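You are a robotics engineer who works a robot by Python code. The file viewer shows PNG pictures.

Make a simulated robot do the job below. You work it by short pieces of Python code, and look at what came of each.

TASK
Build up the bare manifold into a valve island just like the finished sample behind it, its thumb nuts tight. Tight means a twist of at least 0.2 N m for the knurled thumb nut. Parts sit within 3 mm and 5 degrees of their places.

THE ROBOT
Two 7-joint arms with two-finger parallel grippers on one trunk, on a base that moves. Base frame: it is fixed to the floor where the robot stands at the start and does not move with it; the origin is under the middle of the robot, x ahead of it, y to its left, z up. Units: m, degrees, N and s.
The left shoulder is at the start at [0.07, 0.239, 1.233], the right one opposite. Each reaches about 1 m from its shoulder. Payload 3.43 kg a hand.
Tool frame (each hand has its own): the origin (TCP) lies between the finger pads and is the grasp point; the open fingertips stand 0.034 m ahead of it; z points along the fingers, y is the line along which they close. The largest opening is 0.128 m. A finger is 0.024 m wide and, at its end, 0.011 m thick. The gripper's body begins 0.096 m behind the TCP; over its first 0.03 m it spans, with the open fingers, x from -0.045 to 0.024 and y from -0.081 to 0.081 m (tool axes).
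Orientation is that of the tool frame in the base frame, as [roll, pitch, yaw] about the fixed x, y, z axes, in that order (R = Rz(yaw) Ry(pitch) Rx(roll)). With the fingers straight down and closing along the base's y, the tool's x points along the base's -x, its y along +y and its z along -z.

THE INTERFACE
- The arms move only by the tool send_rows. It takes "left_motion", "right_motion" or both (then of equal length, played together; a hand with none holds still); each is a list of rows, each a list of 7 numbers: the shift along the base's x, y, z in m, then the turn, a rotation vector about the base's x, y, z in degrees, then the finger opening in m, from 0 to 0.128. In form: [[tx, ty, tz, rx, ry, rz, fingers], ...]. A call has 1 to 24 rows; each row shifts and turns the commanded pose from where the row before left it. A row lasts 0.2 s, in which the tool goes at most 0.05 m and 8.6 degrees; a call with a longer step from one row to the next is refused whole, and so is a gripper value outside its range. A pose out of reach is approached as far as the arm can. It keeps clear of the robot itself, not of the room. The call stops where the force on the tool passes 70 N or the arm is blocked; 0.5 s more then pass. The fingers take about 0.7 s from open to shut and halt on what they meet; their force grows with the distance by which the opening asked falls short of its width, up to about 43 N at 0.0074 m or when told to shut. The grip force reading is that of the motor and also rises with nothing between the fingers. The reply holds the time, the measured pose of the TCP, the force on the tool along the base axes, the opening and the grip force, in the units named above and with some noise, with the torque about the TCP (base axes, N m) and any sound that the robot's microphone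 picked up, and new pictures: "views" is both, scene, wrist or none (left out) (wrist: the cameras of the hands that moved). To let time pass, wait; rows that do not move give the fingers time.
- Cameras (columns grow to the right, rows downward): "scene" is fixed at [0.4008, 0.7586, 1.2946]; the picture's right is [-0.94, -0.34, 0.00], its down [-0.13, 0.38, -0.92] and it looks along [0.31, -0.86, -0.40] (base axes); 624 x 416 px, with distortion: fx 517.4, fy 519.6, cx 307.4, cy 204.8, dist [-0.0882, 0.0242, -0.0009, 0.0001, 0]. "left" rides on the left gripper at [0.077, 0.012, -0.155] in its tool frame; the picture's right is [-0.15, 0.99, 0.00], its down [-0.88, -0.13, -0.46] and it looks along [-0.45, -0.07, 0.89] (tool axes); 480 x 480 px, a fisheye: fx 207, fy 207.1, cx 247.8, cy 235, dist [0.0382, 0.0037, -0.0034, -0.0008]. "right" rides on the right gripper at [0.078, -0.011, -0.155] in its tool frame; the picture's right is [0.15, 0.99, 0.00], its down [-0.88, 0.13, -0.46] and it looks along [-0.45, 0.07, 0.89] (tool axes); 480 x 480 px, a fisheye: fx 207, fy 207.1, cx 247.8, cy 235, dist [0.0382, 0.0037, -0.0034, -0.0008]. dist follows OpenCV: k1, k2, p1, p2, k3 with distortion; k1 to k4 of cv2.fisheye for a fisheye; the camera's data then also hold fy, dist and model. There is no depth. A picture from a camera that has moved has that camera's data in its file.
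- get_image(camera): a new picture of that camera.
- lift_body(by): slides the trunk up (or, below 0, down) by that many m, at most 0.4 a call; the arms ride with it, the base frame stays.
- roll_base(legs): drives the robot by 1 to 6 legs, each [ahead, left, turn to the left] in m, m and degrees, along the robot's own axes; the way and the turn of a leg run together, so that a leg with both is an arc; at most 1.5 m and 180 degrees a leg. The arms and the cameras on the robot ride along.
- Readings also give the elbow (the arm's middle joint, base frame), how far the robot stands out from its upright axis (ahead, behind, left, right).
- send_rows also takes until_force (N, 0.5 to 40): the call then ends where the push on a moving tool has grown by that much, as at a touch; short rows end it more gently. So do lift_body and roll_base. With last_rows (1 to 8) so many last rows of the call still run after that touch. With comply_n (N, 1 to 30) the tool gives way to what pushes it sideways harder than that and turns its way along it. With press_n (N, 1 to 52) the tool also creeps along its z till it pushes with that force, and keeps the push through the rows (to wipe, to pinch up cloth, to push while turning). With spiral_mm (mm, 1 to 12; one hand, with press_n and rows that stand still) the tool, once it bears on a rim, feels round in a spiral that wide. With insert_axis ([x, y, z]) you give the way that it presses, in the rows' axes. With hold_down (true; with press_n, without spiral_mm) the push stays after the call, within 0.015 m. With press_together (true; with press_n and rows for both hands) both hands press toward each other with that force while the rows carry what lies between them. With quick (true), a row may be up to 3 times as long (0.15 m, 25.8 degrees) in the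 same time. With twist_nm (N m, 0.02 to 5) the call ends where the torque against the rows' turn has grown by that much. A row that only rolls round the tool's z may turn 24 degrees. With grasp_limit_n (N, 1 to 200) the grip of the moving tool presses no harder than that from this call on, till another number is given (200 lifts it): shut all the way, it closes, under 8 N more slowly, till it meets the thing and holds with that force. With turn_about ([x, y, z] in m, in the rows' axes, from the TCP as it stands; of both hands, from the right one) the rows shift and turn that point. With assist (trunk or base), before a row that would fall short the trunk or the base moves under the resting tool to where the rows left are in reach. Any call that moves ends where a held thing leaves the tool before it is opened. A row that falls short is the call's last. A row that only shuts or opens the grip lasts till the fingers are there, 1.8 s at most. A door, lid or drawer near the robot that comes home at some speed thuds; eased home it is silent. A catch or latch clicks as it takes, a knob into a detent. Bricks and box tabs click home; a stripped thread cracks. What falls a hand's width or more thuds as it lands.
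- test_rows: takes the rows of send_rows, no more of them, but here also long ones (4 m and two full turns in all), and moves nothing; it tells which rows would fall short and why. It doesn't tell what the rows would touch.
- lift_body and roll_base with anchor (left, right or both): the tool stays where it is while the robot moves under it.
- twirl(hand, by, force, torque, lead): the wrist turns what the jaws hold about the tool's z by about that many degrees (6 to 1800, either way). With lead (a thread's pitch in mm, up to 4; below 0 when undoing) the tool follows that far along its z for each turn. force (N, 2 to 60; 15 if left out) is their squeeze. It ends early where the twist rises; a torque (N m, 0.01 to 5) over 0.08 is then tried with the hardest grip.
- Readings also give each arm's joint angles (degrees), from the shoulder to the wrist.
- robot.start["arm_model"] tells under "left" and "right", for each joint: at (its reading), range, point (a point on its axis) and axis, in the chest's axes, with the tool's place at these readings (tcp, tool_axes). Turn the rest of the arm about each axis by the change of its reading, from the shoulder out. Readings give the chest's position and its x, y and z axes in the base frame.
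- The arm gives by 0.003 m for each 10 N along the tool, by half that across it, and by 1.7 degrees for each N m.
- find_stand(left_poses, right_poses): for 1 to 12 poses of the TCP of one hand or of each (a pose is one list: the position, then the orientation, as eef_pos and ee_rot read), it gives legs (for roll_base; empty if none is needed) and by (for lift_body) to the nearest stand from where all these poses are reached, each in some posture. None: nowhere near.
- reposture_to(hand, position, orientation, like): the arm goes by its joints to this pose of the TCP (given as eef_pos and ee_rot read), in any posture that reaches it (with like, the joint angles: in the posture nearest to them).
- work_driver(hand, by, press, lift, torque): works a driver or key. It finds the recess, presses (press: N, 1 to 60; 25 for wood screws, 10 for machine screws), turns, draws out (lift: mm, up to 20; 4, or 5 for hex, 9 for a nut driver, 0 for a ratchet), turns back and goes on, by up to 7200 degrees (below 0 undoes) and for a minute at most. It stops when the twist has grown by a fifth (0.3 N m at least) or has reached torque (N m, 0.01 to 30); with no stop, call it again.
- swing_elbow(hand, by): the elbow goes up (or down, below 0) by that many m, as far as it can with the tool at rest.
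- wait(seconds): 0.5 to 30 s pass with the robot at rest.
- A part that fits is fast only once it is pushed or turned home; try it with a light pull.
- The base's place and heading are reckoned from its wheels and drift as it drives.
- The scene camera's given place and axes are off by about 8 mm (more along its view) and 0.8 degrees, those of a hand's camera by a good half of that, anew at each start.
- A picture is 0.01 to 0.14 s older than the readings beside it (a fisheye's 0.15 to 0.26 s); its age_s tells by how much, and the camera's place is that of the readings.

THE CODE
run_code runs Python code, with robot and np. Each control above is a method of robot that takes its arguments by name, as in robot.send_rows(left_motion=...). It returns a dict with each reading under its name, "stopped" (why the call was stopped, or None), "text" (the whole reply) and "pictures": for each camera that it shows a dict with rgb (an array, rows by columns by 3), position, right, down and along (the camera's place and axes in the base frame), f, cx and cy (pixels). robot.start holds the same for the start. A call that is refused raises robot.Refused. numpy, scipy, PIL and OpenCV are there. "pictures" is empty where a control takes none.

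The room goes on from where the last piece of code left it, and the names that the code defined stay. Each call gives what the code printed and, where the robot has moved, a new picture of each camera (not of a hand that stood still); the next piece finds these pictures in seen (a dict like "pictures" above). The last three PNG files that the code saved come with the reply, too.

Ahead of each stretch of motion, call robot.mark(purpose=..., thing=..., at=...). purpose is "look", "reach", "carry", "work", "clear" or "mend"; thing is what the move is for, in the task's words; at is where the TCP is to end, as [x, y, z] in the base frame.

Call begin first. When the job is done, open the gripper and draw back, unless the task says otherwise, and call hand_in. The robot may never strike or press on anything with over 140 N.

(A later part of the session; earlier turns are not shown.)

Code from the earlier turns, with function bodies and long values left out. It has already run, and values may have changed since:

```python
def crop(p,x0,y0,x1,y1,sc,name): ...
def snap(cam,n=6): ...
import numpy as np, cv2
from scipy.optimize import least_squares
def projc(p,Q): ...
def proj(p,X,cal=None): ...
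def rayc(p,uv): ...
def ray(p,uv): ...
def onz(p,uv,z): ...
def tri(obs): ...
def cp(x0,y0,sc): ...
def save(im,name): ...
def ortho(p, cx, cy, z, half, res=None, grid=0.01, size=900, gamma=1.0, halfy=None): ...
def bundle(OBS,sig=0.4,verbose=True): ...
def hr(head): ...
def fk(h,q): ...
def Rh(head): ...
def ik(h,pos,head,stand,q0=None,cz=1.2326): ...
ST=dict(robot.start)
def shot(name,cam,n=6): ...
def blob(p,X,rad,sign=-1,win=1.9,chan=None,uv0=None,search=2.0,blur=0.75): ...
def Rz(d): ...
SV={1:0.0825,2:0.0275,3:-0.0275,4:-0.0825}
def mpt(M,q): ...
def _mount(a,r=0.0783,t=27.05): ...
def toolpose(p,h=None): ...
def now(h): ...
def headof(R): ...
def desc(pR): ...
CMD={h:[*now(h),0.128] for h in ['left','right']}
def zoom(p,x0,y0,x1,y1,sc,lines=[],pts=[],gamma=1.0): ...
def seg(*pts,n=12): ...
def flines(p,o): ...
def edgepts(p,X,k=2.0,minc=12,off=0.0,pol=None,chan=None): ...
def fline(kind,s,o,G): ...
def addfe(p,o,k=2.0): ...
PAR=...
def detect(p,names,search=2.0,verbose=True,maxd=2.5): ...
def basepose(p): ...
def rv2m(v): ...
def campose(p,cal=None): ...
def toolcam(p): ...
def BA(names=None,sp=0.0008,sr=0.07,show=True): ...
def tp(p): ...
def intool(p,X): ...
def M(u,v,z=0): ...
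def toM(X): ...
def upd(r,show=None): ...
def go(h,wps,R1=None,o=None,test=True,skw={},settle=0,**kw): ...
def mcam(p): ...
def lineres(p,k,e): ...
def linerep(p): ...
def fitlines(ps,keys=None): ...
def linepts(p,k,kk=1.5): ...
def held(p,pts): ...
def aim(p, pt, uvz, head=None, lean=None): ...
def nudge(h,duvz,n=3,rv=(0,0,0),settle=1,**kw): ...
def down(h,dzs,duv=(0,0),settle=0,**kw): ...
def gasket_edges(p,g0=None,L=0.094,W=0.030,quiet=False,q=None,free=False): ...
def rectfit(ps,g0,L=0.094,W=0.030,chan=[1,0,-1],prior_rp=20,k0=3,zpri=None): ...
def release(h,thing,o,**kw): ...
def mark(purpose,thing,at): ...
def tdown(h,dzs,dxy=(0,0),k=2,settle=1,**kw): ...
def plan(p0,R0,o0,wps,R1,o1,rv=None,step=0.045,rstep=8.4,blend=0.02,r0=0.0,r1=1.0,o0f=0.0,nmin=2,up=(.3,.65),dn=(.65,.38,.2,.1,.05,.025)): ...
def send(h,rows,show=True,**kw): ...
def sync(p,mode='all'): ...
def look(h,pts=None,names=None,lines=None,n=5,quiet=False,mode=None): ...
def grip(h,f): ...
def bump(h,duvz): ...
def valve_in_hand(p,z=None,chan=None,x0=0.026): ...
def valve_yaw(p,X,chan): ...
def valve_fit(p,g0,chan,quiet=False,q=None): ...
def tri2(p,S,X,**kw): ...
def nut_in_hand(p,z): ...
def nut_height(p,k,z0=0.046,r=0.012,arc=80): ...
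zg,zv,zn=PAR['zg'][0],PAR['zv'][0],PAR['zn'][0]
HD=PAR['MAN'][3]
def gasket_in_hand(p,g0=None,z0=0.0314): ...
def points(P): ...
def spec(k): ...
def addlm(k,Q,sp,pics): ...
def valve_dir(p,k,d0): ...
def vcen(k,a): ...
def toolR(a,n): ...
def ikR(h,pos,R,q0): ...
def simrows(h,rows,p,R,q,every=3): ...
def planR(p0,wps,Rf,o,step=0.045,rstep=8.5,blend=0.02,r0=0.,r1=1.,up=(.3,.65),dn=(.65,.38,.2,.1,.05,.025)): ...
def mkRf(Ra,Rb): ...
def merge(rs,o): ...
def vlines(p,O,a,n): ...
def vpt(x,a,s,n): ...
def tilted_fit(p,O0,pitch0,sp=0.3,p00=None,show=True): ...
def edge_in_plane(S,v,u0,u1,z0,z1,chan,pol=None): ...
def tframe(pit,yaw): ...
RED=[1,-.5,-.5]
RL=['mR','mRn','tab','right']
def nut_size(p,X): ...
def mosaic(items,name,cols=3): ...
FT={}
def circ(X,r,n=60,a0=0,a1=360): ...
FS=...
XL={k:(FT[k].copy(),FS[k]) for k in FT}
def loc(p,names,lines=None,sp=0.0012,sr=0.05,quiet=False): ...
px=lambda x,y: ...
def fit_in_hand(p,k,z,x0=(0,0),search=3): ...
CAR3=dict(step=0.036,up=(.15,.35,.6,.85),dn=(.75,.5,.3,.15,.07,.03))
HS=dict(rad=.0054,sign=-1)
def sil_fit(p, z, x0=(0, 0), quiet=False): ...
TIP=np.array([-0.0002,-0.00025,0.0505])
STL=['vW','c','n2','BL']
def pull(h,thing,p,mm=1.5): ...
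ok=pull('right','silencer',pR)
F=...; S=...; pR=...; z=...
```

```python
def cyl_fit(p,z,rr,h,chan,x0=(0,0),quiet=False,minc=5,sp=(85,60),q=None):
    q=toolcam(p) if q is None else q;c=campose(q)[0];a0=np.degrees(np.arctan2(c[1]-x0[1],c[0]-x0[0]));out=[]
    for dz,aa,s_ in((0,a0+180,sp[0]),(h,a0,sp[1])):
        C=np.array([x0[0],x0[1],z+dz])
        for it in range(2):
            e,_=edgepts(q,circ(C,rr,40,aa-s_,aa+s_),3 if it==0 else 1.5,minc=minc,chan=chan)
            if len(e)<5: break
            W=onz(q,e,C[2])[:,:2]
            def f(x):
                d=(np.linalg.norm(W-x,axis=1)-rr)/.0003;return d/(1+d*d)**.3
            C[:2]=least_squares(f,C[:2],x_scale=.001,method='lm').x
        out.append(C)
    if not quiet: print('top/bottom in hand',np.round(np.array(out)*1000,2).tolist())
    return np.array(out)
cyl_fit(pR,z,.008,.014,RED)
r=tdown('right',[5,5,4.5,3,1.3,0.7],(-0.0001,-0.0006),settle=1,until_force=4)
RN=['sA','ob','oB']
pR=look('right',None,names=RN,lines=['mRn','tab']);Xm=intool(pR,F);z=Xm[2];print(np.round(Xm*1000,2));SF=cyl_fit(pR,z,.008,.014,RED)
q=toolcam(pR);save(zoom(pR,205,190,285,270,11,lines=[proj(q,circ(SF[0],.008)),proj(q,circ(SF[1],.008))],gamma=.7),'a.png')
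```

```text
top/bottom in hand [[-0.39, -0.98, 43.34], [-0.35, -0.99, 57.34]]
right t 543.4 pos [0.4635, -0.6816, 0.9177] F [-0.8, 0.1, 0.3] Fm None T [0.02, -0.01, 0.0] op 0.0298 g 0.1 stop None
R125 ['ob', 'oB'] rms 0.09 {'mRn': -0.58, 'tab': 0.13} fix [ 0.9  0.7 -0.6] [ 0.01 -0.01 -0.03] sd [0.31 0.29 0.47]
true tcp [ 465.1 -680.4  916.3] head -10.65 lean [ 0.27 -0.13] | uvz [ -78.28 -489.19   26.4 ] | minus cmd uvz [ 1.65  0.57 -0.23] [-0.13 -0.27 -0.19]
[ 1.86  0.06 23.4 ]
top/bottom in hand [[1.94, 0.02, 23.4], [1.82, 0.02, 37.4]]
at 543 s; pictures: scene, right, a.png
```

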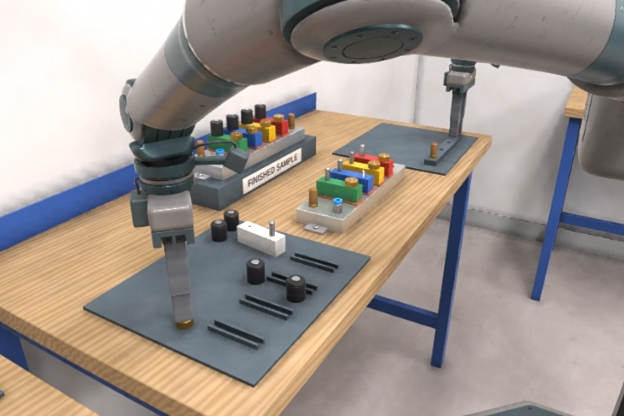

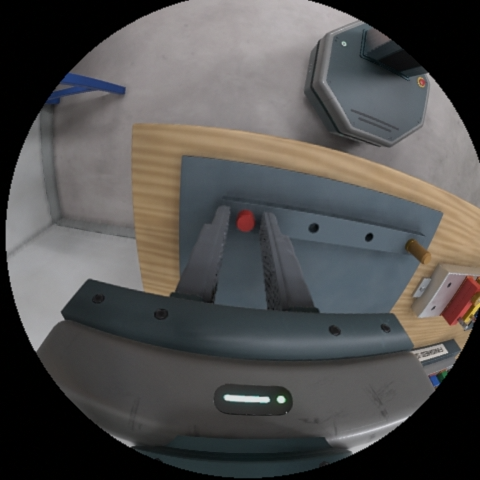

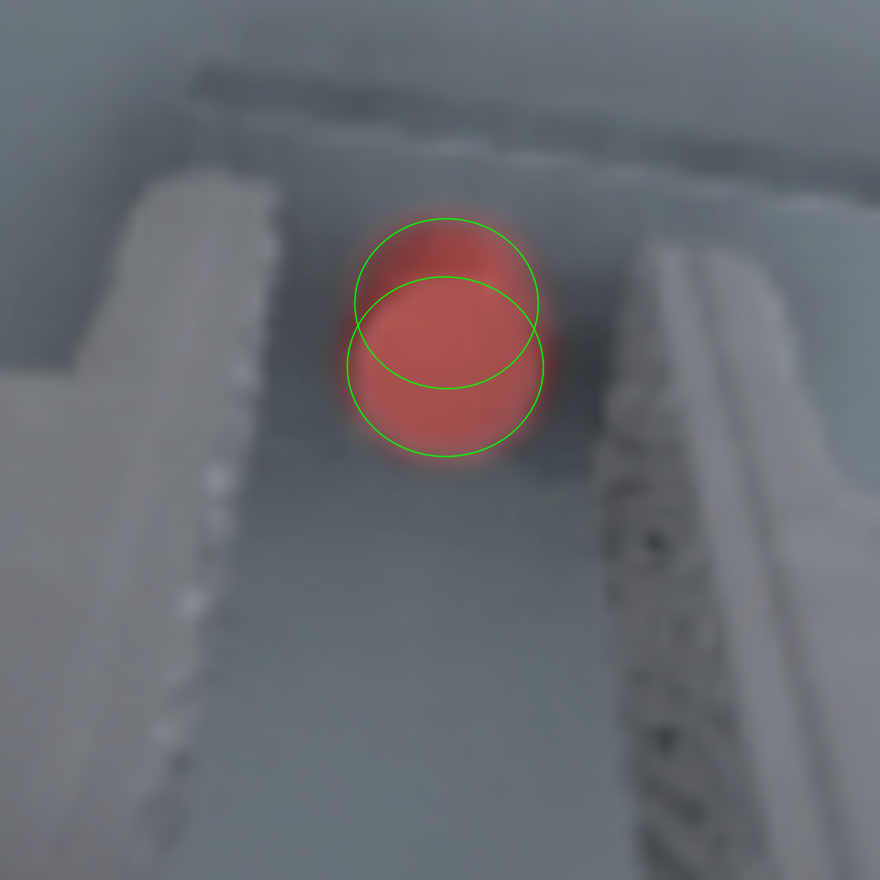

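```python
r=grip('right',20)
pR=look('right',None,names=RN,lines=['mRn','tab']);Xm=intool(pR,F);z=Xm[2];print(np.round(Xm*1000,2));SF=cyl_fit(pR,z,.008,.014,RED,x0=Xm)
mark('carry','red plug',M(0.026,-0.14,0.0375))
r=down('right',[-1.5,-3,-4,-5,-4],until_force=8)
assert not r['stopped']
TIP=np.r_[SF[:,:2].mean(0),z+.024]
d=CMD['right'][0].copy();sync(pR,'all');CMD['right'][0][2]+=.0175
T,R=aim(pR,TIP,[0.026,-0.14,0.008])
p0=CMD['right'][0]
r=go('right',[p0+[0,0,.006],M(-.06,-.455,.056),M(.026,-.19,.062),np.r_[T[:2],T[2]+.006],T],R,settle=1,blend=0.02,**CAR3)
XL.pop('rd',None);STR=['sA','ob','oB','vW','cC','cD']
pR=look('right',[TIP],names=STR);SF2=cyl_fit(pR,z,.008,.014,RED,x0=Xm)
q=mcam(pR);b=blob(q,[-.026,-.14,0],rad=.005,search=2);print('near port',np.round(onz(q,b['uv'],0)*1000,2),b['amp'],b['err'],b['rad'])
```

```text
right t 544.7 pos [0.4633, -0.6819, 0.9177] F [0.7, -0.6, 0.1] Fm [-0.14, -0.19, 0.03] T [0.01, -0.01, 0.04] op 0.0159 g 16.8 stop None
R126 ['ob', 'oB'] rms 0.10 {'mRn': -0.67, 'tab': 0.05} fix [ 1.3  0.8 -1.1] [ 0.01 -0.01 -0.04] sd [0.31 0.29 0.47]
true tcp [ 464.8 -680.7  916. ] head -10.68 lean [ 0.04 -0.08] | uvz [ -78.56 -489.46   26.17] | minus cmd uvz [ 1.37  0.29 -0.45] [-0.08 -0.04 -0.22]
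[ 1.49  0.33 23.18]
top/bottom in hand [[1.51, -0.07, 23.18], [1.58, 0.04, 37.18]]
right t 546.2 pos [0.464, -0.6805, 0.934] F [0.7, 0.0, 0.3] Fm None T [0.0, -0.01, 0.02] op 0.0159 g 16.5 stop None
true tcp [ 464.8 -680.7  916. ] head -10.68 lean [ 0.04 -0.08] | uvz [ -78.56 -489.46   26.17] | minus cmd uvz [  1.37   0.29 -17.95] [-0.08 -0.04 -0.22]
right t 550.4 pos [0.6323, -0.354, 0.946] F [0.0, 0.2, 0.0] Fm None T [-0.02, -0.01, -0.02] op 0.0159 g 16.7 stop None
R127 ['sA', 'oB'] rms 0.28 {'near': -0.12, 'left': -0.25, 'right': 0.18, 'mL': 0.04, 'mR': -0.01, 'mRn': -0.1, 'tab': 0.18} fix [ 0.9  0.2 -0.6] [-0.02  0.03 -0.02] sd [0.2  0.22 0.17]
held [[25.51, -137.99, 9.49]]
true tcp [ 632.2 -354.2  946.6] head -10.24 lean [ 0.27 -0.01] | uvz [  26.83 -138.     56.68] | minus cmd uvz [-0.71  1.99  1.5 ] [-0.01 -0.27  0.21]
top/bottom in hand [[2.23, -0.16, 23.18], [1.45, 0.03, 37.18]]
near port [ -27.14 -140.16    0.  ] 78.2374888623274 15.730795231287434 0.004431351868938069
at 550 s; pictures: scene, right
```

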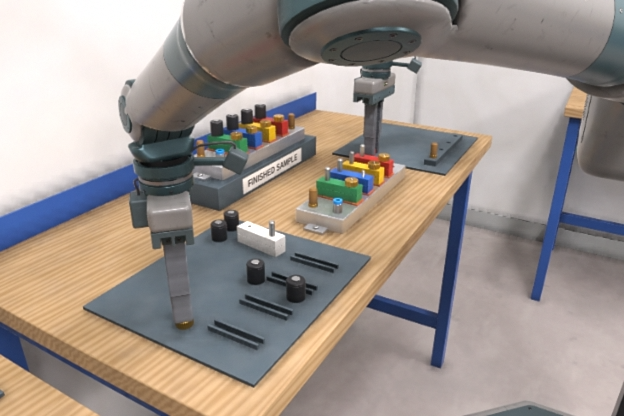

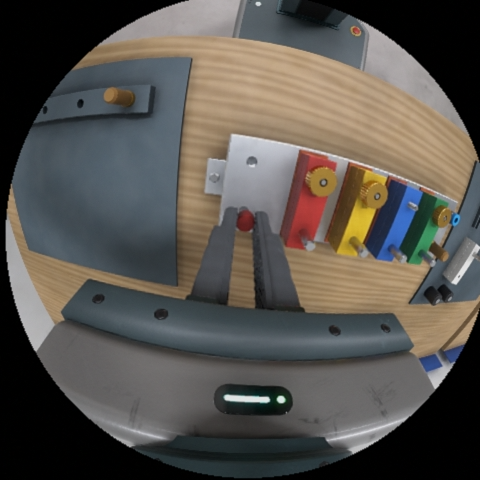

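```python
down('right',[2,2,1.3,0.6],duv=(0.0003,-0.0006),until_force=4,settle=1)
STR=['sA','ob','oB','vW','cC','cD','BL']
pR=look('right',[TIP],names=STR)
q=mcam(pR);save(zoom(q,200,140,345,265,7,lines=[proj(q,circ([-.026,-.14,0],.005)),proj(q,circ([.026,-.14,0],.005)),proj(q,circ([-.026,SV[4],.044],.012))]),'a.png')
```

```text
right t 551.6 pos [0.6314, -0.3572, 0.9408] F [-0.5, 0.7, -1.0] Fm None T [0.0, -0.02, -0.01] op 0.0159 g 16.3 stop None
R128 ['cC', 'sA', 'oB'] rms 0.32 {'near': -0.17, 'left': -0.13, 'right': 0.4, 'mL': 0.07, 'mR': 0.03, 'mRn': -0.07, 'tab': 0.2} fix [0.7 0.2 1.5] [-0.07  0.07 -0.12] sd [0.19 0.22 0.17]
held [[26.35, -140.52, 4.03]]
true tcp [ 632.6 -356.8  941.1] head -10.23 lean [0.21 0.03] | uvz [  27.73 -140.56   51.22] | minus cmd uvz [-0.12  0.03  1.94] [ 0.03 -0.21  0.23]
at 552 s; pictures: scene, right, a.png
```

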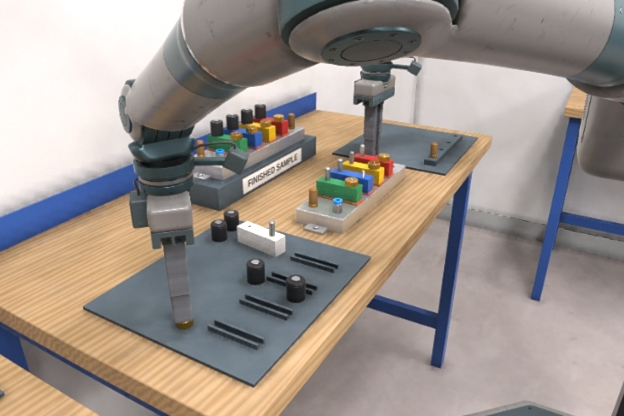

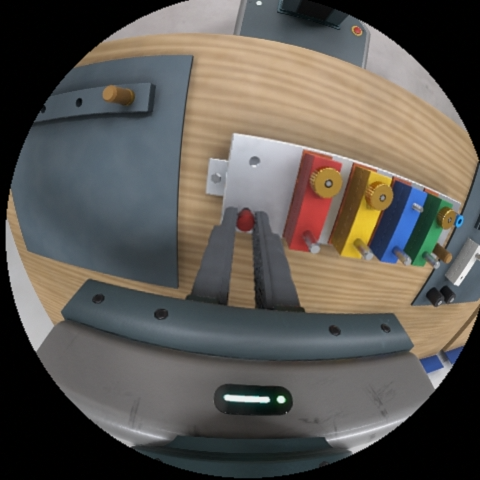

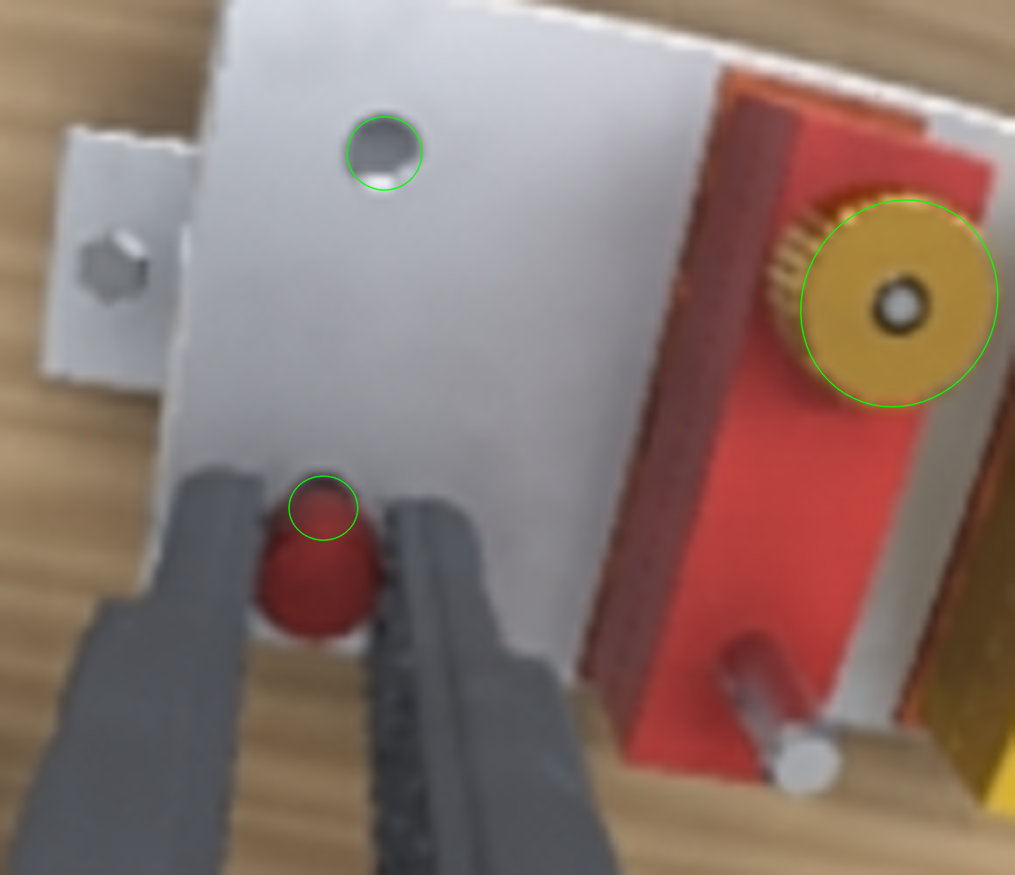

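```python
r=down('right',[0.6,0.8,1,1,1,1,1,1.5,1.5,1.5,1.5,1,1,.8,.7,.6,.5,.5],duv=(-0.0003,0.0003),until_force=7)
pR=look('right',[TIP],names=STR);SF2=cyl_fit(pR,z,.008,.014,RED,x0=Xm)
```

```text
right t 555.5 pos [0.6326, -0.3568, 0.9272] F [3.2, 0.3, 0.0] Fm None T [-0.02, -0.06, 0.0] op 0.0159 g 16.4 stop stopped in row 17 (right hand): the force on the tool changed by as much as was asked; the commanded pose now lies on the row's line, as far along as the tool got
  extra {'heard': 'snap'}
R129 ['sA', 'oB'] rms 0.40 {'near': -0.16, 'right': 0.07, 'mL': -0.14, 'mR': -0.03, 'mRn': -0.12, 'tab': 0.15} fix [-0.4 -0.1  0.6] [-0.    0.02 -0.08] sd [0.19 0.21 0.21]
held [[25.77, -139.79, -9.77]]
true tcp [ 632.  -356.   927.3] head -10.23 lean [ 0.39 -0.02] | uvz [  27.   -139.81   37.42] | minus cmd uvz [-0.55  0.48  5.14] [-0.02 -0.39  0.22]
top/bottom in hand [[1.95, -0.03, 23.18], [1.31, 0.19, 37.18]]
at 556 s; pictures: scene, right
```

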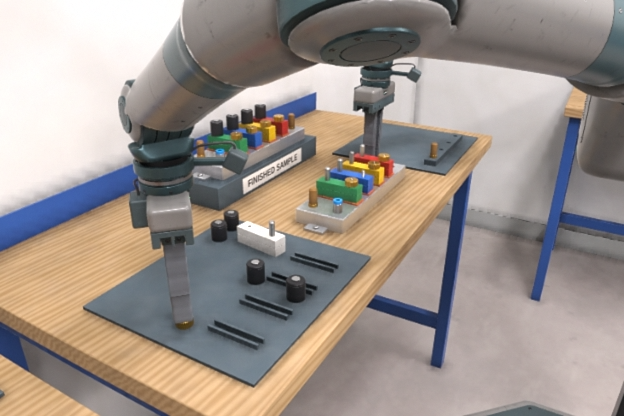

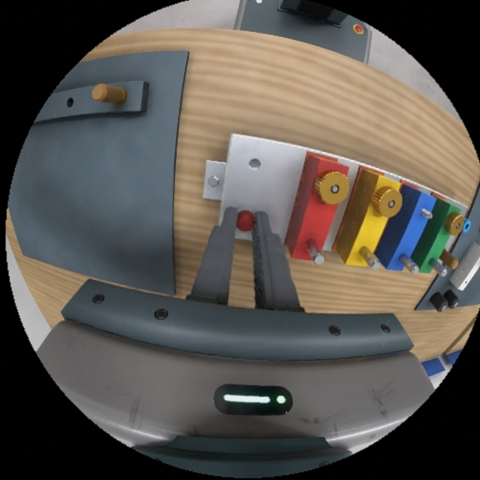

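```python
ok=pull('right','red plug',pR)
if ok:
    release('right','red plug',0.030)
    F=FT['sA'];G=F+[0,0,.005]
    p0=CMD['right'][0]
    mark('reach','silencer',G)
    go('right',[np.r_[p0[:2],0.962],np.r_[G[:2],0.972],np.r_[G[:2],0.957]],HD,0.030,settle=1,step=0.036)
    RN=['ob','oB','or'];XL['or']=(M(-.080,-.4893,-.011),HS)
    pR=look('right',None,names=RN,lines=RL+['near'])
    Xm=intool(pR,F);z=Xm[2];print(np.round(Xm*1000,2)); SF=sil_fit(pR,z,Xm)
```

```text
true tcp [ 632.  -356.   927.3] head -10.23 lean [ 0.39 -0.02] | uvz [  27.   -139.81   37.42] | minus cmd uvz [-0.55  0.48  5.14] [-0.02 -0.39  0.22]
right t 556.8 pos [0.6326, -0.3568, 0.9272] F [4.8, 0.2, -4.0] Fm [3.31, 0.62, -3.98] T [-0.01, -0.07, -0.04] op 0.0159 g 17.0 stop None
pull: force -4.0 N, rose 0.0 mm
right t 558.1 pos [0.6325, -0.3565, 0.9272] F [0.0, 0.0, 0.4] Fm [0.86, -0.31, -0.21] T [-0.01, 0.0, 0.0] op 0.0299 g 0.0 stop None
right t 560.9 pos [0.4994, -0.4754, 0.9584] F [0.5, -0.3, 1.5] Fm None T [0.03, -0.03, 0.02] op 0.0299 g 0.1 stop None
R130 ['ob', 'oB', 'or'] rms 0.15 {'mR': -0.02, 'mRn': -0.56, 'tab': 0.04, 'near': -0.04} fix [ 1.6 -0.5 -0.6] [-0.   -0.01 -0.05] sd [0.23 0.26 0.24]
true tcp [ 500.2 -475.4  958.4] head -10.65 lean [-0.25  0.08] | uvz [ -80.97 -281.21   68.54] | minus cmd uvz [-0.42 -1.47  1.41] [ 0.08  0.25 -0.19]
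[-0.62  1.44 43.81]
silencer top/collar in hand [[-0.57, 1.12, 46.31], [-2.07, 1.22, 79.81]]
at 561 s; pictures: scene, right
```

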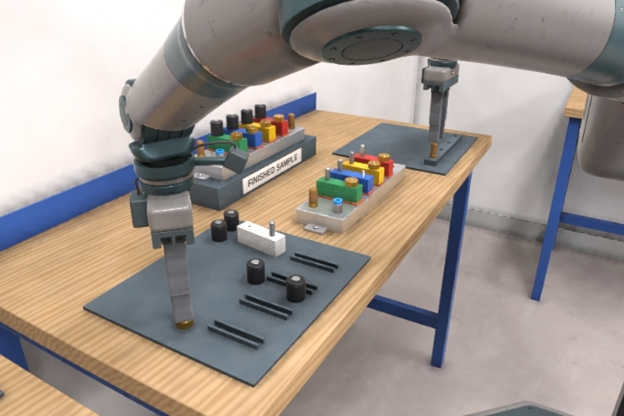

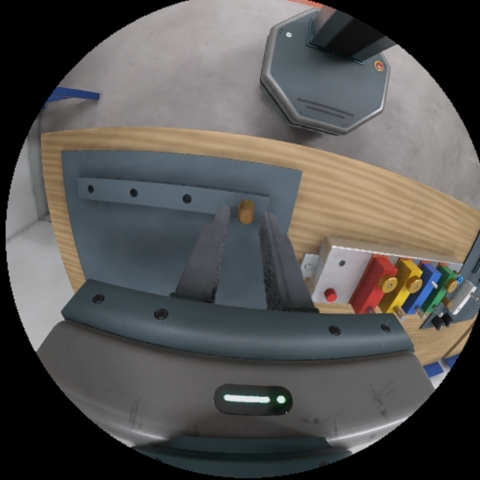

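```python
r=tdown('right',[5,5,5,5,5,5,4.5,2,1],(-0.0005,0.0004),settle=1,until_force=4)
pR=look('right',None,names=RN,lines=RL+['near']);Xm=intool(pR,F);z=Xm[2];print(np.round(Xm*1000,2));SF=sil_fit(pR,z,Xm)
assert not r['stopped'] and abs(SF[:,1].mean())<.0012
r=grip('right',20)
pR=look('right',None,names=RN,lines=RL+['near']);Xm=intool(pR,F);z=Xm[2];print(np.round(Xm*1000,2),'hole',np.round(intool(pR,M(-.08,-.2798,-.021))*1000,2));SF=sil_fit(pR,z,Xm)
```

```text
right t 563.1 pos [0.4998, -0.4744, 0.9214] F [0.0, 0.3, 0.2] Fm None T [-0.02, 0.01, 0.02] op 0.0299 g 0.1 stop None
R131 ['ob', 'oB', 'or'] rms 0.21 {'mR': -0.04, 'mRn': -0.72, 'tab': 0.1, 'near': -0.02} fix [ 1.2  0.8 -2.3] [ 0.   -0.   -0.07] sd [0.2  0.23 0.19]
true tcp [ 501.  -475.   919.4] head -10.62 lean [-0.2  0.1] | uvz [ -80.29 -280.61   29.56] | minus cmd uvz [-0.24 -1.27 -0.06] [ 0.1   0.2  -0.17]
[0.24 0.86 4.84]
silencer top/collar in hand [[0.26, 0.39, 7.34], [-1.17, 0.17, 40.84]]
right t 564.4 pos [0.5, -0.4747, 0.9218] F [-0.1, 0.3, 2.2] Fm [-0.19, -0.26, 0.71] T [0.03, -0.01, -0.01] op 0.0149 g 16.9 stop None
R132 ['ob', 'oB', 'or'] rms 0.19 {'mR': -0.03, 'mRn': -0.68, 'tab': 0.08, 'near': 0.05} fix [-0.1  0.1 -1.6] [-0.03  0.01  0.  ] sd [0.2  0.22 0.19]
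true tcp [ 500.4 -475.2  919.6] head -10.65 lean [-0.35  0.02] | uvz [ -80.87 -280.92   29.76] | minus cmd uvz [-0.82 -1.57  0.13] [ 0.02  0.35 -0.2 ]
[-0.35  1.18  5.03] hole [-1.17  1.16 50.75]
silencer top/collar in hand [[-0.55, -0.6, 7.53], [-1.98, -0.27, 41.03]]
at 564 s; pictures: scene, right
```

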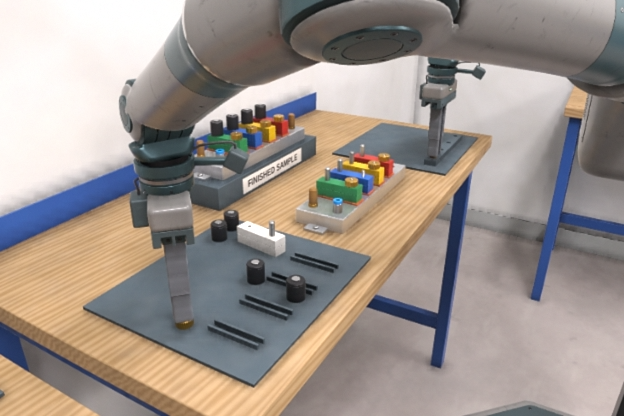

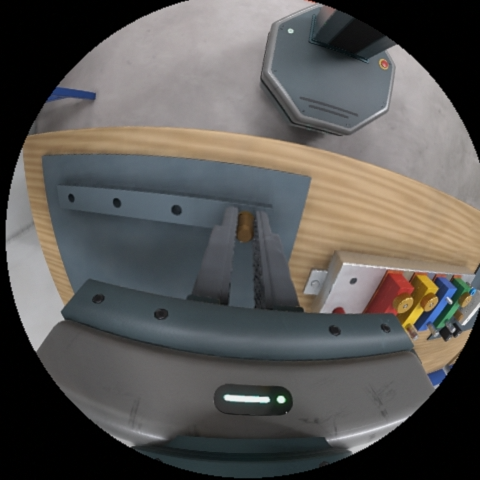

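```python
mark('carry','silencer',M(-0.026,-0.14,0.041))
r=down('right',[-1.5,-3,-4,-5,-4],until_force=8)
assert not r['stopped']
TIP=np.array([-.0015,-.0002,.051])
sync(pR,'all');CMD['right'][0][2]+=.0175
T,R=aim(pR,TIP,[-0.026,-0.14,0.008])
p0=CMD['right'][0]
r=go('right',[p0+[0,0,.008],M(-.045,-.2,.066),np.r_[T[:2],T[2]+.006],T],R,settle=1,blend=0.02,**dict(CAR3,step=0.028))
XL.pop('sA',None);XL['oA']=(M(-.080,-.2798,-.011),HS);STR=['oA','ob','oB','vW','cC','cD','BL']
pR=look('right',[TIP],names=STR);SF2=sil_fit(pR,z,Xm)
```

```text
right t 566.0 pos [0.4999, -0.4748, 0.9383] F [0.9, -0.7, -0.1] Fm None T [-0.03, -0.01, 0.01] op 0.0149 g 16.3 stop None
true tcp [ 500.4 -475.2  919.6] head -10.65 lean [-0.35  0.02] | uvz [ -80.87 -280.92   29.76] | minus cmd uvz [ -0.82  -1.57 -17.37] [ 0.02  0.35 -0.2 ]
right t 568.6 pos [0.5793, -0.3447, 0.9496] F [-0.3, -0.5, 0.0] Fm None T [-0.02, -0.02, 0.01] op 0.0149 g 16.9 stop None
R133 ['oA', 'ob', 'oB'] rms 0.09 {'far': -0.22, 'near': -0.02, 'left': -0.3, 'mL': 0.02, 'mR': -0.08, 'mRn': -0.01, 'tab': 0.12} fix [-0.7 -1.3 -0.7] [-0.03  0.02 -0.05] sd [0.21 0.25 0.16]
held [[-26.01, -139.3, 9.94]]
true tcp [ 578.4 -345.6  950.8] head -10.25 lean [0.23 0.19] | uvz [ -27.68 -139.31   60.93] | minus cmd uvz [-0.18  0.49  1.93] [ 0.19 -0.23  0.21]
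silencer top/collar in hand [[-0.46, -1.05, 7.53], [-1.56, -0.53, 41.03]]
at 569 s; pictures: scene, right
```

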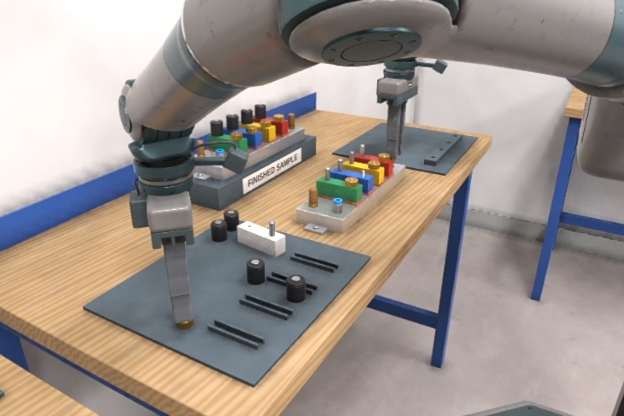

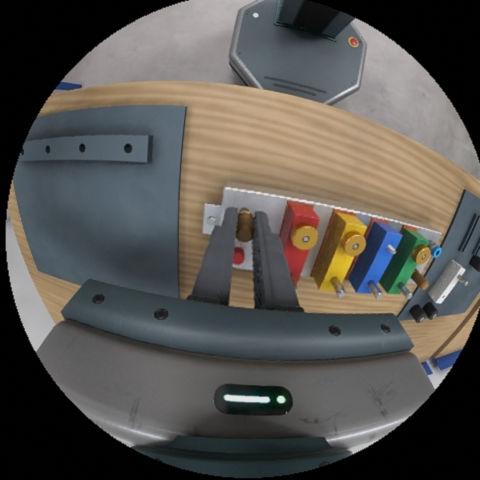

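```python
down('right',[2,2,1.5,0.7],duv=(0,0),until_force=4,settle=1)
pR=look('right',[TIP],names=STR)
```

```text
right t 569.8 pos [0.5796, -0.3453, 0.9452] F [-1.0, -0.2, -0.2] Fm None T [-0.02, -0.01, -0.01] op 0.0149 g 16.8 stop None
R134 ['oA', 'ob', 'oB'] rms 0.04 {'far': -0.21, 'near': 0.07, 'left': -0.22, 'mL': 0.1, 'mR': -0.09, 'mRn': -0.1, 'tab': 0.1} fix [0.4 0.2 1.5] [ 0.02 -0.01  0.03] sd [0.2  0.24 0.15]
held [[-25.46, -138.65, 4.39]]
true tcp [ 579.1 -345.   945.3] head -10.28 lean [0.18 0.16] | uvz [ -27.1  -138.63   55.38] | minus cmd uvz [0.4  1.17 2.58] [ 0.16 -0.18  0.18]
at 570 s; pictures: scene, right
```

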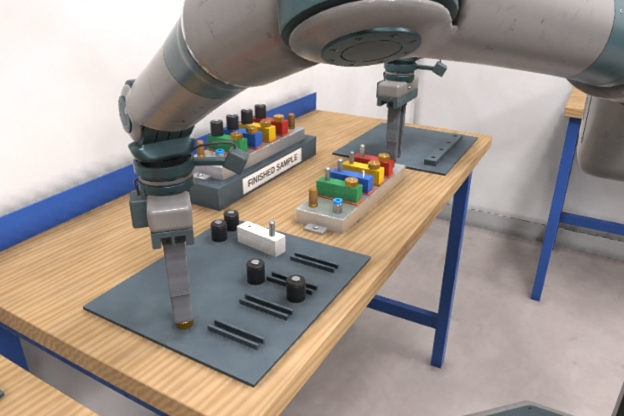

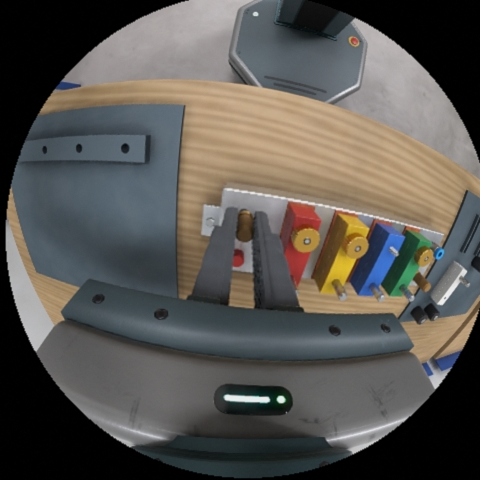

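```python
pR=look('right',[TIP],names=['vW','cC','cD','BL'])
q=mcam(pR)
for k in(4,3):
    b=blob(q,[-.026,SV[k],.044],rad=.0022,sign=1,chan=[0,0,1],win=1.5,search=2);print(k,np.round(onz(q,b['uv'],.044)*1000,2),round(b['amp']),round(b['err'],1))
cyl_fit(pR,.014,.008,-.014,RED,x0=(.026,-.14),q=q)
save(zoom(q,200,180,375,285,6,lines=[proj(q,circ([.026,-.14,.014],.008)),proj(q,circ([-.026,-.14,0],.005)),proj(q,circ([-.026,SV[4],.044],.012)),proj(q,circ([-.026,SV[3],.044],.012))]),'a.png')
```

```text
R135 [] rms 0.00 {'far': -0.17, 'near': 0.07, 'left': -0.22, 'mL': 0.1, 'mR': -0.03, 'mRn': -0.12, 'tab': 0.09} fix [0.4 0.2 1.6] [ 0.02 -0.    0.03] sd [0.22 0.28 0.23]
held [[-25.47, -138.69, 4.46]]
true tcp [ 579.1 -345.   945.3] head -10.28 lean [0.18 0.16] | uvz [ -27.1  -138.66   55.45] | minus cmd uvz [0.4  1.14 2.65] [ 0.16 -0.18  0.18]
4 [-26.01 -82.22  44.  ] 121 13.6
3 [-25.76 -27.35  44.  ] 119 8.7
top/bottom in hand [[24.82, -140.33, 14.0], [26.18, -140.27, 0.0]]
at 570 s; pictures: a.png
```

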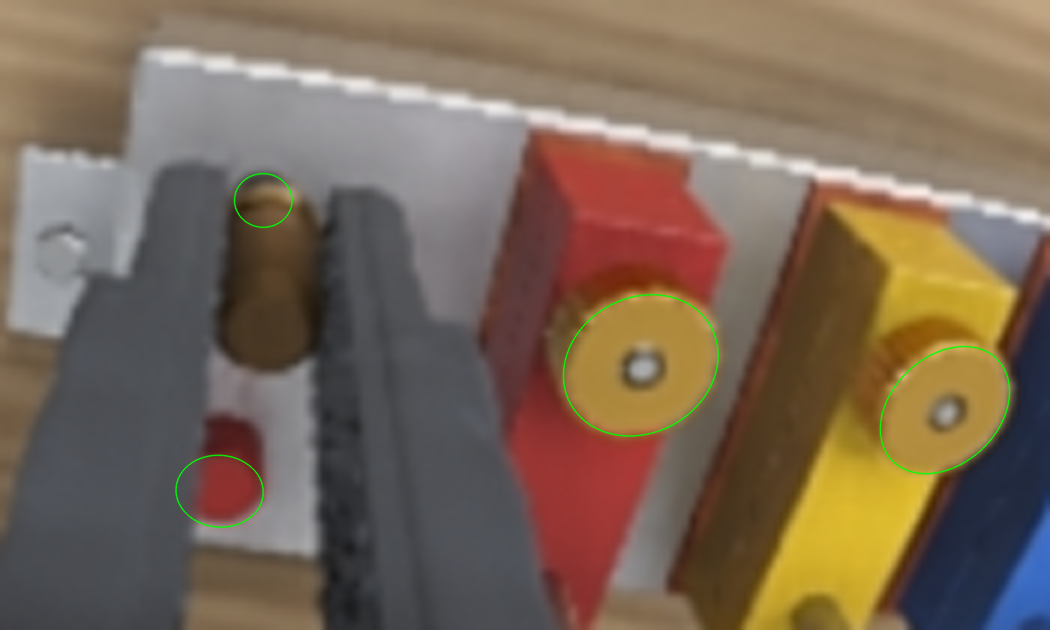

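```python
NS=dict(rad=.0022,sign=1,chan=[0,0,1],win=1.5)
for k in(1,3,4): XL['N%d'%k]=(M(-.026,SV[k],.044),NS)
STR=['oA','ob','oB','vW','BL','N1','N3','N4']
r=down('right',[0.6,0.8,1,1,1,1,1,1.5,1.5,1.5,1.5,1,1,.8,.7,.6,.5,.5,.5],duv=(-0.0004,-0.0008),until_force=7)
pR=look('right',[TIP],names=STR);SF2=sil_fit(pR,z,Xm)
```

```text
right t 573.3 pos [0.5777, -0.3468, 0.9312] F [-0.9, -0.5, -1.9] Fm None T [-0.11, 0.08, -0.01] op 0.0149 g 16.9 stop stopped in row 15 (right hand): the force on the tool changed by as much as was asked; the commanded pose now lies on the row's line, as far along as the tool got
  extra {'heard': 'snap'}
R136 ['oA', 'ob', 'oB', 'N3', 'N4'] rms 0.12 {'near': 0.04, 'mL': 0.04, 'mR': -0.0, 'mRn': -0.04, 'tab': 0.03} fix [ 0.4  0.2 -0.1] [-0.    0.   -0.04] sd [0.18 0.16 0.11]
held [[-26.1, -140.18, -9.68]]
true tcp [ 578.3 -346.4  931.2] head -10.27 lean [0.01 0.13] | uvz [ -27.59 -140.1    41.32] | minus cmd uvz [0.31 0.5  4.42] [ 0.13 -0.01  0.18]
silencer top/collar in hand [[-0.11, -0.81, 7.53], [-1.71, -0.12, 41.03]]
at 573 s; pictures: scene, right
```

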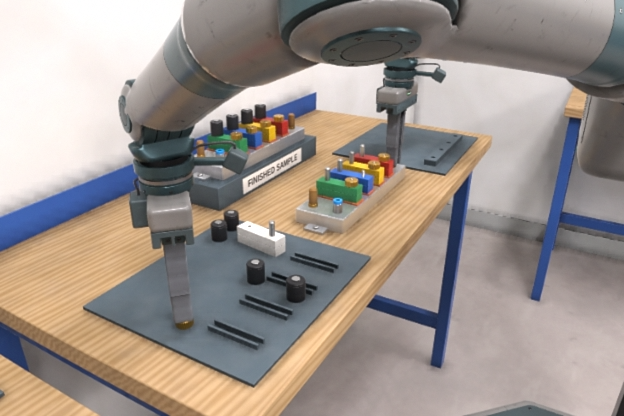

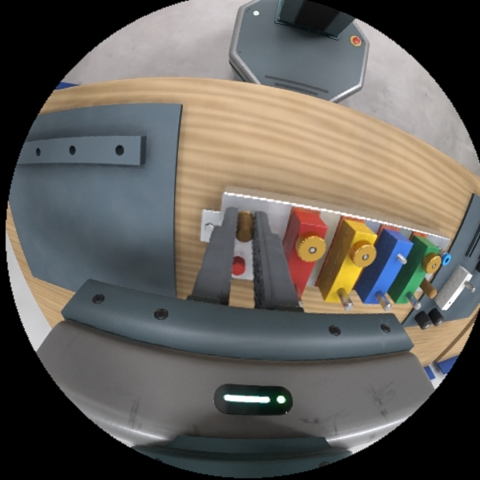

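```python
ok=pull('right','silencer',pR)
if ok:
    release('right','silencer',0.030)
    p0=CMD['right'][0];P=M(-.02,-.40,.17)
    mark('clear','silencer',P)
    go('right',[np.r_[p0[:2],0.995],P],HD,0.030,blend=0.03)
    pR=look('right',None,names=STR)
pL=look('left',None,names=['c','vW','n2'],lines=[],mode='all');CMD['left'][2]=ST['left_opening']
N=np.r_[PAR['n2'],zn];z=intool(pL,N)[2];X=nut_in_hand(pL,z)
print(ST['left_joint angles'],robot.start['arm_model']['left']['range'])
save(pL['rgb'],'a.png')
```

```text
true tcp [ 578.3 -346.4  931.2] head -10.27 lean [0.01 0.13] | uvz [ -27.59 -140.1    41.32] | minus cmd uvz [0.31 0.5  4.42] [ 0.13 -0.01  0.18]
right t 574.5 pos [0.5777, -0.3467, 0.9312] F [1.0, -2.9, -6.7] Fm [1.36, -2.26, -6.19] T [-0.03, 0.05, -0.03] op 0.0149 g 16.8 stop None
pull: force -6.2 N, rose 0.0 mm
right t 575.8 pos [0.5792, -0.3438, 0.9307] F [0.6, 0.6, -0.2] Fm [-0.07, -0.24, -0.01] T [0.02, -0.03, 0.01] op 0.03 g 0.0 stop None
right t 578.9 pos [0.5381, -0.6021, 1.0606] F [0.4, 0.7, -0.7] Fm None T [0.03, -0.02, 0.02] op 0.03 g 0.1 stop None
R137 ['oA', 'ob', 'oB'] rms 0.10 {'far': -0.26, 'near': -0.32, 'right': 0.1, 'mL': -0.01, 'mR': -0.68, 'mRn': 0.05, 'tab': 0.03} fix [ 0.1 -0.4 -0.4] [-0.    0.01 -0.13] sd [0.31 0.27 0.42]
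true tcp [ 539.  -601.7 1060.7] head -10.29 lean [0.04 0.14] | uvz [ -19.89 -398.38  170.85] | minus cmd uvz [0.11 1.62 0.85] [ 0.14 -0.04  0.17]
L138 ['cA', 'cB', 'cC', 'vW', 'n2'] rms 0.08 {} fix [-0.8 -1.2  0.1] [ 0.   -0.01 -0.07] sd [0.18 0.15 0.15]
true tcp [739.6 289.  924.7] head 35.18 lean [ 0.09 -0.18] | uvz [ 15.77 513.94  34.82] | minus cmd uvz [ 0.95 -1.41  0.92] [-0.18 -0.09  0.18]
nut in hand [-0.28  1.85 46.96] rad 3.12 amp 103
[120.0, 65.2, -142.7, 99.0, -80.7, 63.5, -108.3] [[-66.0, 170.0], [-23.0, 147.0], [-147.0, 147.0], [2.0, 144.0], [-164.0, 164.0], [-115.0, 115.0], [-172.0, 172.0]]
at 579 s; pictures: scene, right, a.png
```

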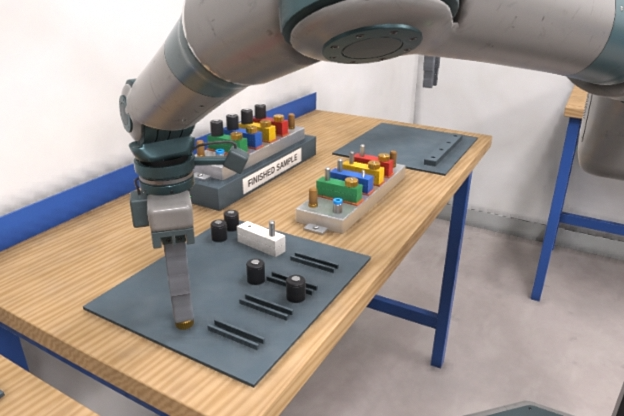

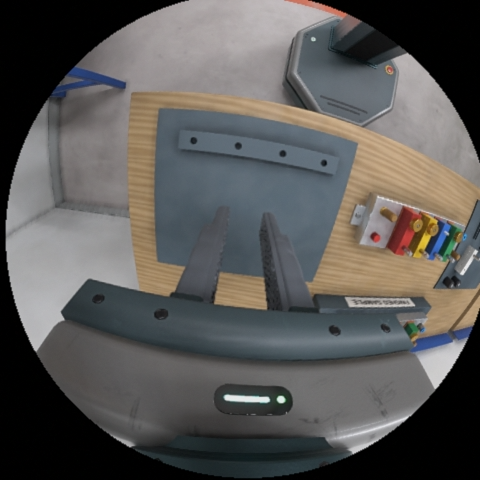

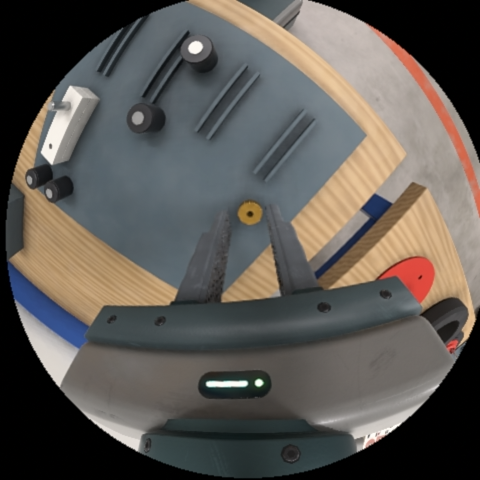

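```python
mark('reach','thumb nut',N+[0,0,.024])
r=tdown('left',[4,5,5,4,2.5,1.5,0.7],(-0.0002,0.0015),settle=1,until_force=4)
LN=['c','vW','n2']
pL=look('left',None,names=LN,lines=[]);z=intool(pL,N)[2];X=nut_in_hand(pL,z)
```

```text
left t 580.8 pos [0.7391, 0.2901, 0.901] F [0.3, 0.3, 0.2] Fm None T [-0.03, 0.0, 0.02] op 0.0354 g 0.1 stop None
L139 ['cA', 'cB', 'vW', 'n2'] rms 0.09 {} fix [-0.1 -1.  -0.3] [-0.01  0.    0.03] sd [0.16 0.14 0.13]
true tcp [738.5 289.5 902.1] head 35.16 lean [ 0.   -0.23] | uvz [ 14.55 514.24  12.21] | minus cmd uvz [-0.33 -0.82  0.09] [-0.05  0.09 -0.02]
nut in hand [-1.01  0.54 24.36] rad 3.21 amp 112
at 581 s; pictures: scene, left
```

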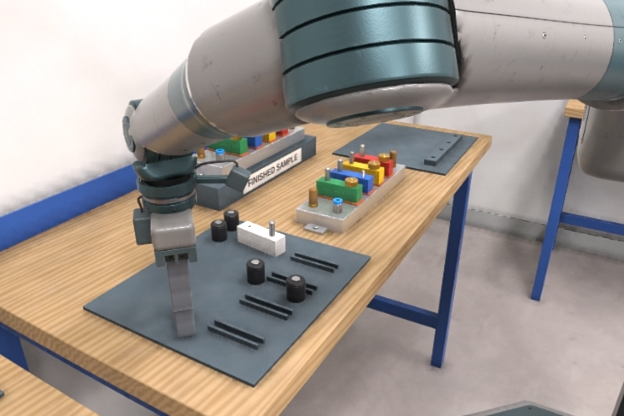

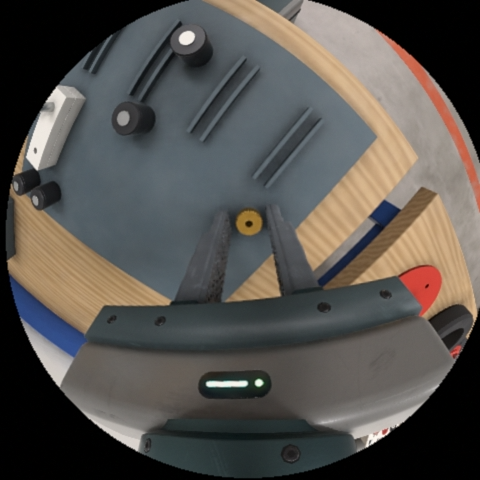

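```python
d=CMD['left'][1]@np.array([-0.0008,0.0004,0.0004])
r=send('left',[list(d)+[0,0,0,CMD['left'][2]],[0]*7],grasp_limit_n=18)
pL=look('left',None,names=LN,lines=[]);z=intool(pL,N)[2];X=nut_in_hand(pL,z)
NB=X+[0,0,.012]
sync(pL,'all')
T,R=aim(pL,NB,[-0.026,SV[2],0.053],head=35)
p0=CMD['left'][0]
assert 0.021<ST['left_opening']<0.025
mark('carry','thumb nut',M(-0.026,SV[2],0.073))
r=go('left',[np.r_[p0[:2],0.925],M(0,.44,.07),M(-.03,.3,.083),M(-.026,.16,.098),np.r_[T[:2],0.988],T],R,settle=1,blend=0.02,**dict(CAR3,step=0.038,up=(.08,.2,.4,.6,.85)))
STL=['vW','c','BL','N1','N3','N4']
pL=look('left',[NB],names=STL);X2=nut_in_hand(pL,z)
```

```text
left t 581.9 pos [0.739, 0.2906, 0.9009] F [-1.0, 0.8, -0.4] Fm None T [-0.02, 0.02, -0.01] op 0.024 g 16.2 stop None
L140 ['cA', 'cB', 'vW', 'n2'] rms 0.12 {} fix [-0.3  0.   0.5] [ 0.03 -0.02 -0.05] sd [0.17 0.14 0.14]
true tcp [738.8 290.6 901.4] head 35.20 lean [-0.13 -0.24] | uvz [ 14.69 515.39  11.56] | minus cmd uvz [-0.46 -0.52 -0.15] [-0.06  0.22  0.01]
nut in hand [-0.   -0.02 23.71] rad 3.14 amp 99
true tcp [738.8 290.6 901.4] head 35.20 lean [-0.13 -0.24] | uvz [ 14.69 515.39  11.56] | minus cmd uvz [-0.46 -0.52 -0.15] [-0.06  0.22  0.01]
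left t 587.3 pos [0.6103, -0.1798, 0.9775] F [0.4, -0.2, -1.4] Fm None T [-0.05, 0.04, 0.01] op 0.024 g 16.0 stop None
L141 ['N3', 'N4'] rms 0.12 {'far': -0.13, 'near': 0.03, 'left': -0.03, 'right': -0.16, 'mL': 0.0, 'mR': -0.02, 'mLn': 0.0, 'tab': -0.09} fix [-0.2 -1.7  0.7] [-0.04 -0.03 -0.07] sd [0.2  0.22 0.15]
held [[-25.71, 28.26, 52.81]]
true tcp [ 610.5 -181.2  978.4] head 35.19 lean [0.37 0.17] | uvz [-25.94  28.13  88.52] | minus cmd uvz [ 0.08  0.62 -0.19] [ 0.17 -0.37  0.19]
nut in hand [-0.07 -0.16 23.71] rad 3.15 amp 88
at 587 s; pictures: scene, left
```

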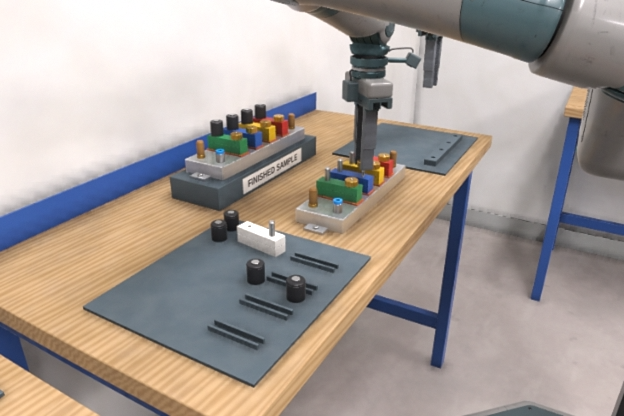

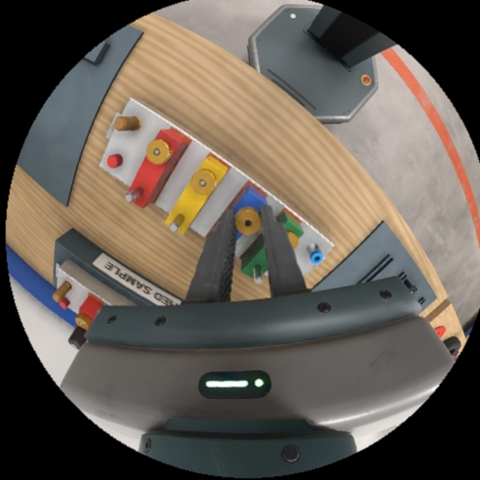

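```python
down('left',[2,1.8,1,0.5],duv=(-0.0001,-0.0003),until_force=4,settle=1)
pL=look('left',[NB],names=STL)
```

```text
left t 588.6 pos [0.6114, -0.1804, 0.9733] F [0.2, -0.8, -0.1] Fm None T [0.0, 0.0, -0.01] op 0.024 g 16.4 stop None
L142 ['N3', 'N4'] rms 0.13 {'far': -0.17, 'near': 0.06, 'left': -0.11, 'right': -0.02, 'mL': 0.02, 'mR': 0.0, 'mLn': 0.01, 'tab': -0.14} fix [-0.2  0.1  0.5] [-0.01 -0.02 -0.03] sd [0.2  0.21 0.15]
held [[-25.55, 28.46, 48.16]]
true tcp [ 610.6 -181.1  973.7] head 35.18 lean [0.39 0.18] | uvz [-25.79  28.32  83.87] | minus cmd uvz [0.33 1.11 0.46] [ 0.18 -0.39  0.18]
at 589 s; pictures: scene, left
```

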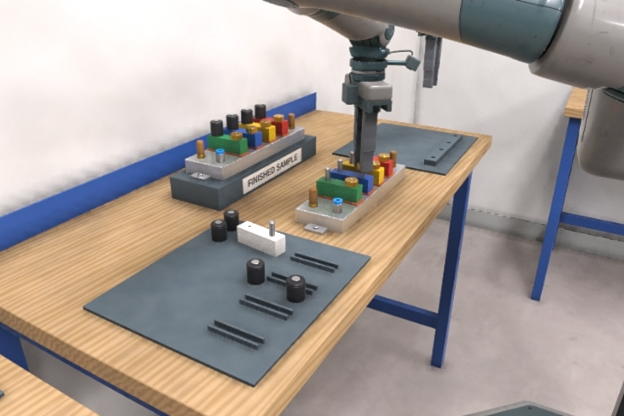

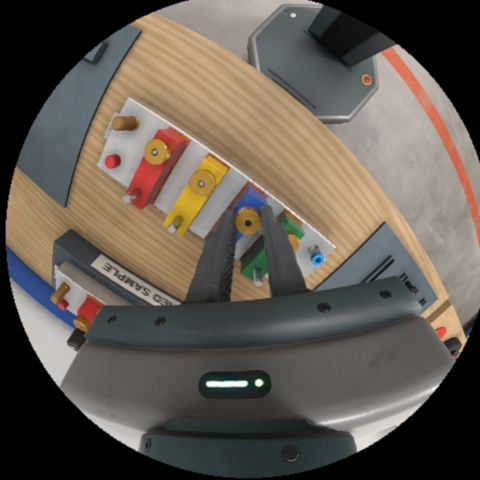

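```python
r=down('left',[0.7,0.8,1,1,1,1,1,1,1,1,1,.8,.7,.6,.5,.5,.5,.5,.5],duv=(-0.0004,-0.0007),until_force=4)
pL=look('left',[NB],names=STL);X2=nut_in_hand(pL,z)
print([l for l in ST['text'].split('\n') if 'allow' in l or 'left_joint' in l or 'elbow' in l])
```

```text
left t 591.6 pos [0.611, -0.1803, 0.9615] F [-1.3, -0.6, -0.4] Fm None T [-0.05, 0.01, -0.03] op 0.024 g 16.8 stop stopped in row 13 (left hand): the force on the tool changed by as much as was asked; the commanded pose now lies on the row's line, as far along as the tool got
L143 ['N3', 'N4'] rms 0.17 {'far': -0.32, 'near': 0.06, 'left': 0.02, 'right': -0.01, 'mL': 0.03, 'mR': -0.03, 'mLn': 0.02, 'tab': -0.14} fix [ 1.2 -0.8  0.8] [-0.03 -0.04 -0.04] sd [0.19 0.2  0.14]
held [[-25.93, 27.68, 36.56]]
true tcp [ 610.2 -181.7  962.1] head 35.16 lean [0.29 0.12] | uvz [-26.11  27.58  72.26] | minus cmd uvz [0.41 1.07 0.85] [ 0.12 -0.29  0.16]
nut in hand [-0.38 -0.1  23.71] rad 3.13 amp 74
['left_joint angles: [102.7, 18.9, -110.3, 113.5, -85.4, 70.7, -42.4]', 'left_elbow: [0.644, 0.1379, 1.3094]', 'right_elbow: [0.2551, -0.7752, 1.2185]', "left joints allow a turn about the tool's z of: [130.0, -230.0]"]
at 592 s; pictures: scene, left
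```

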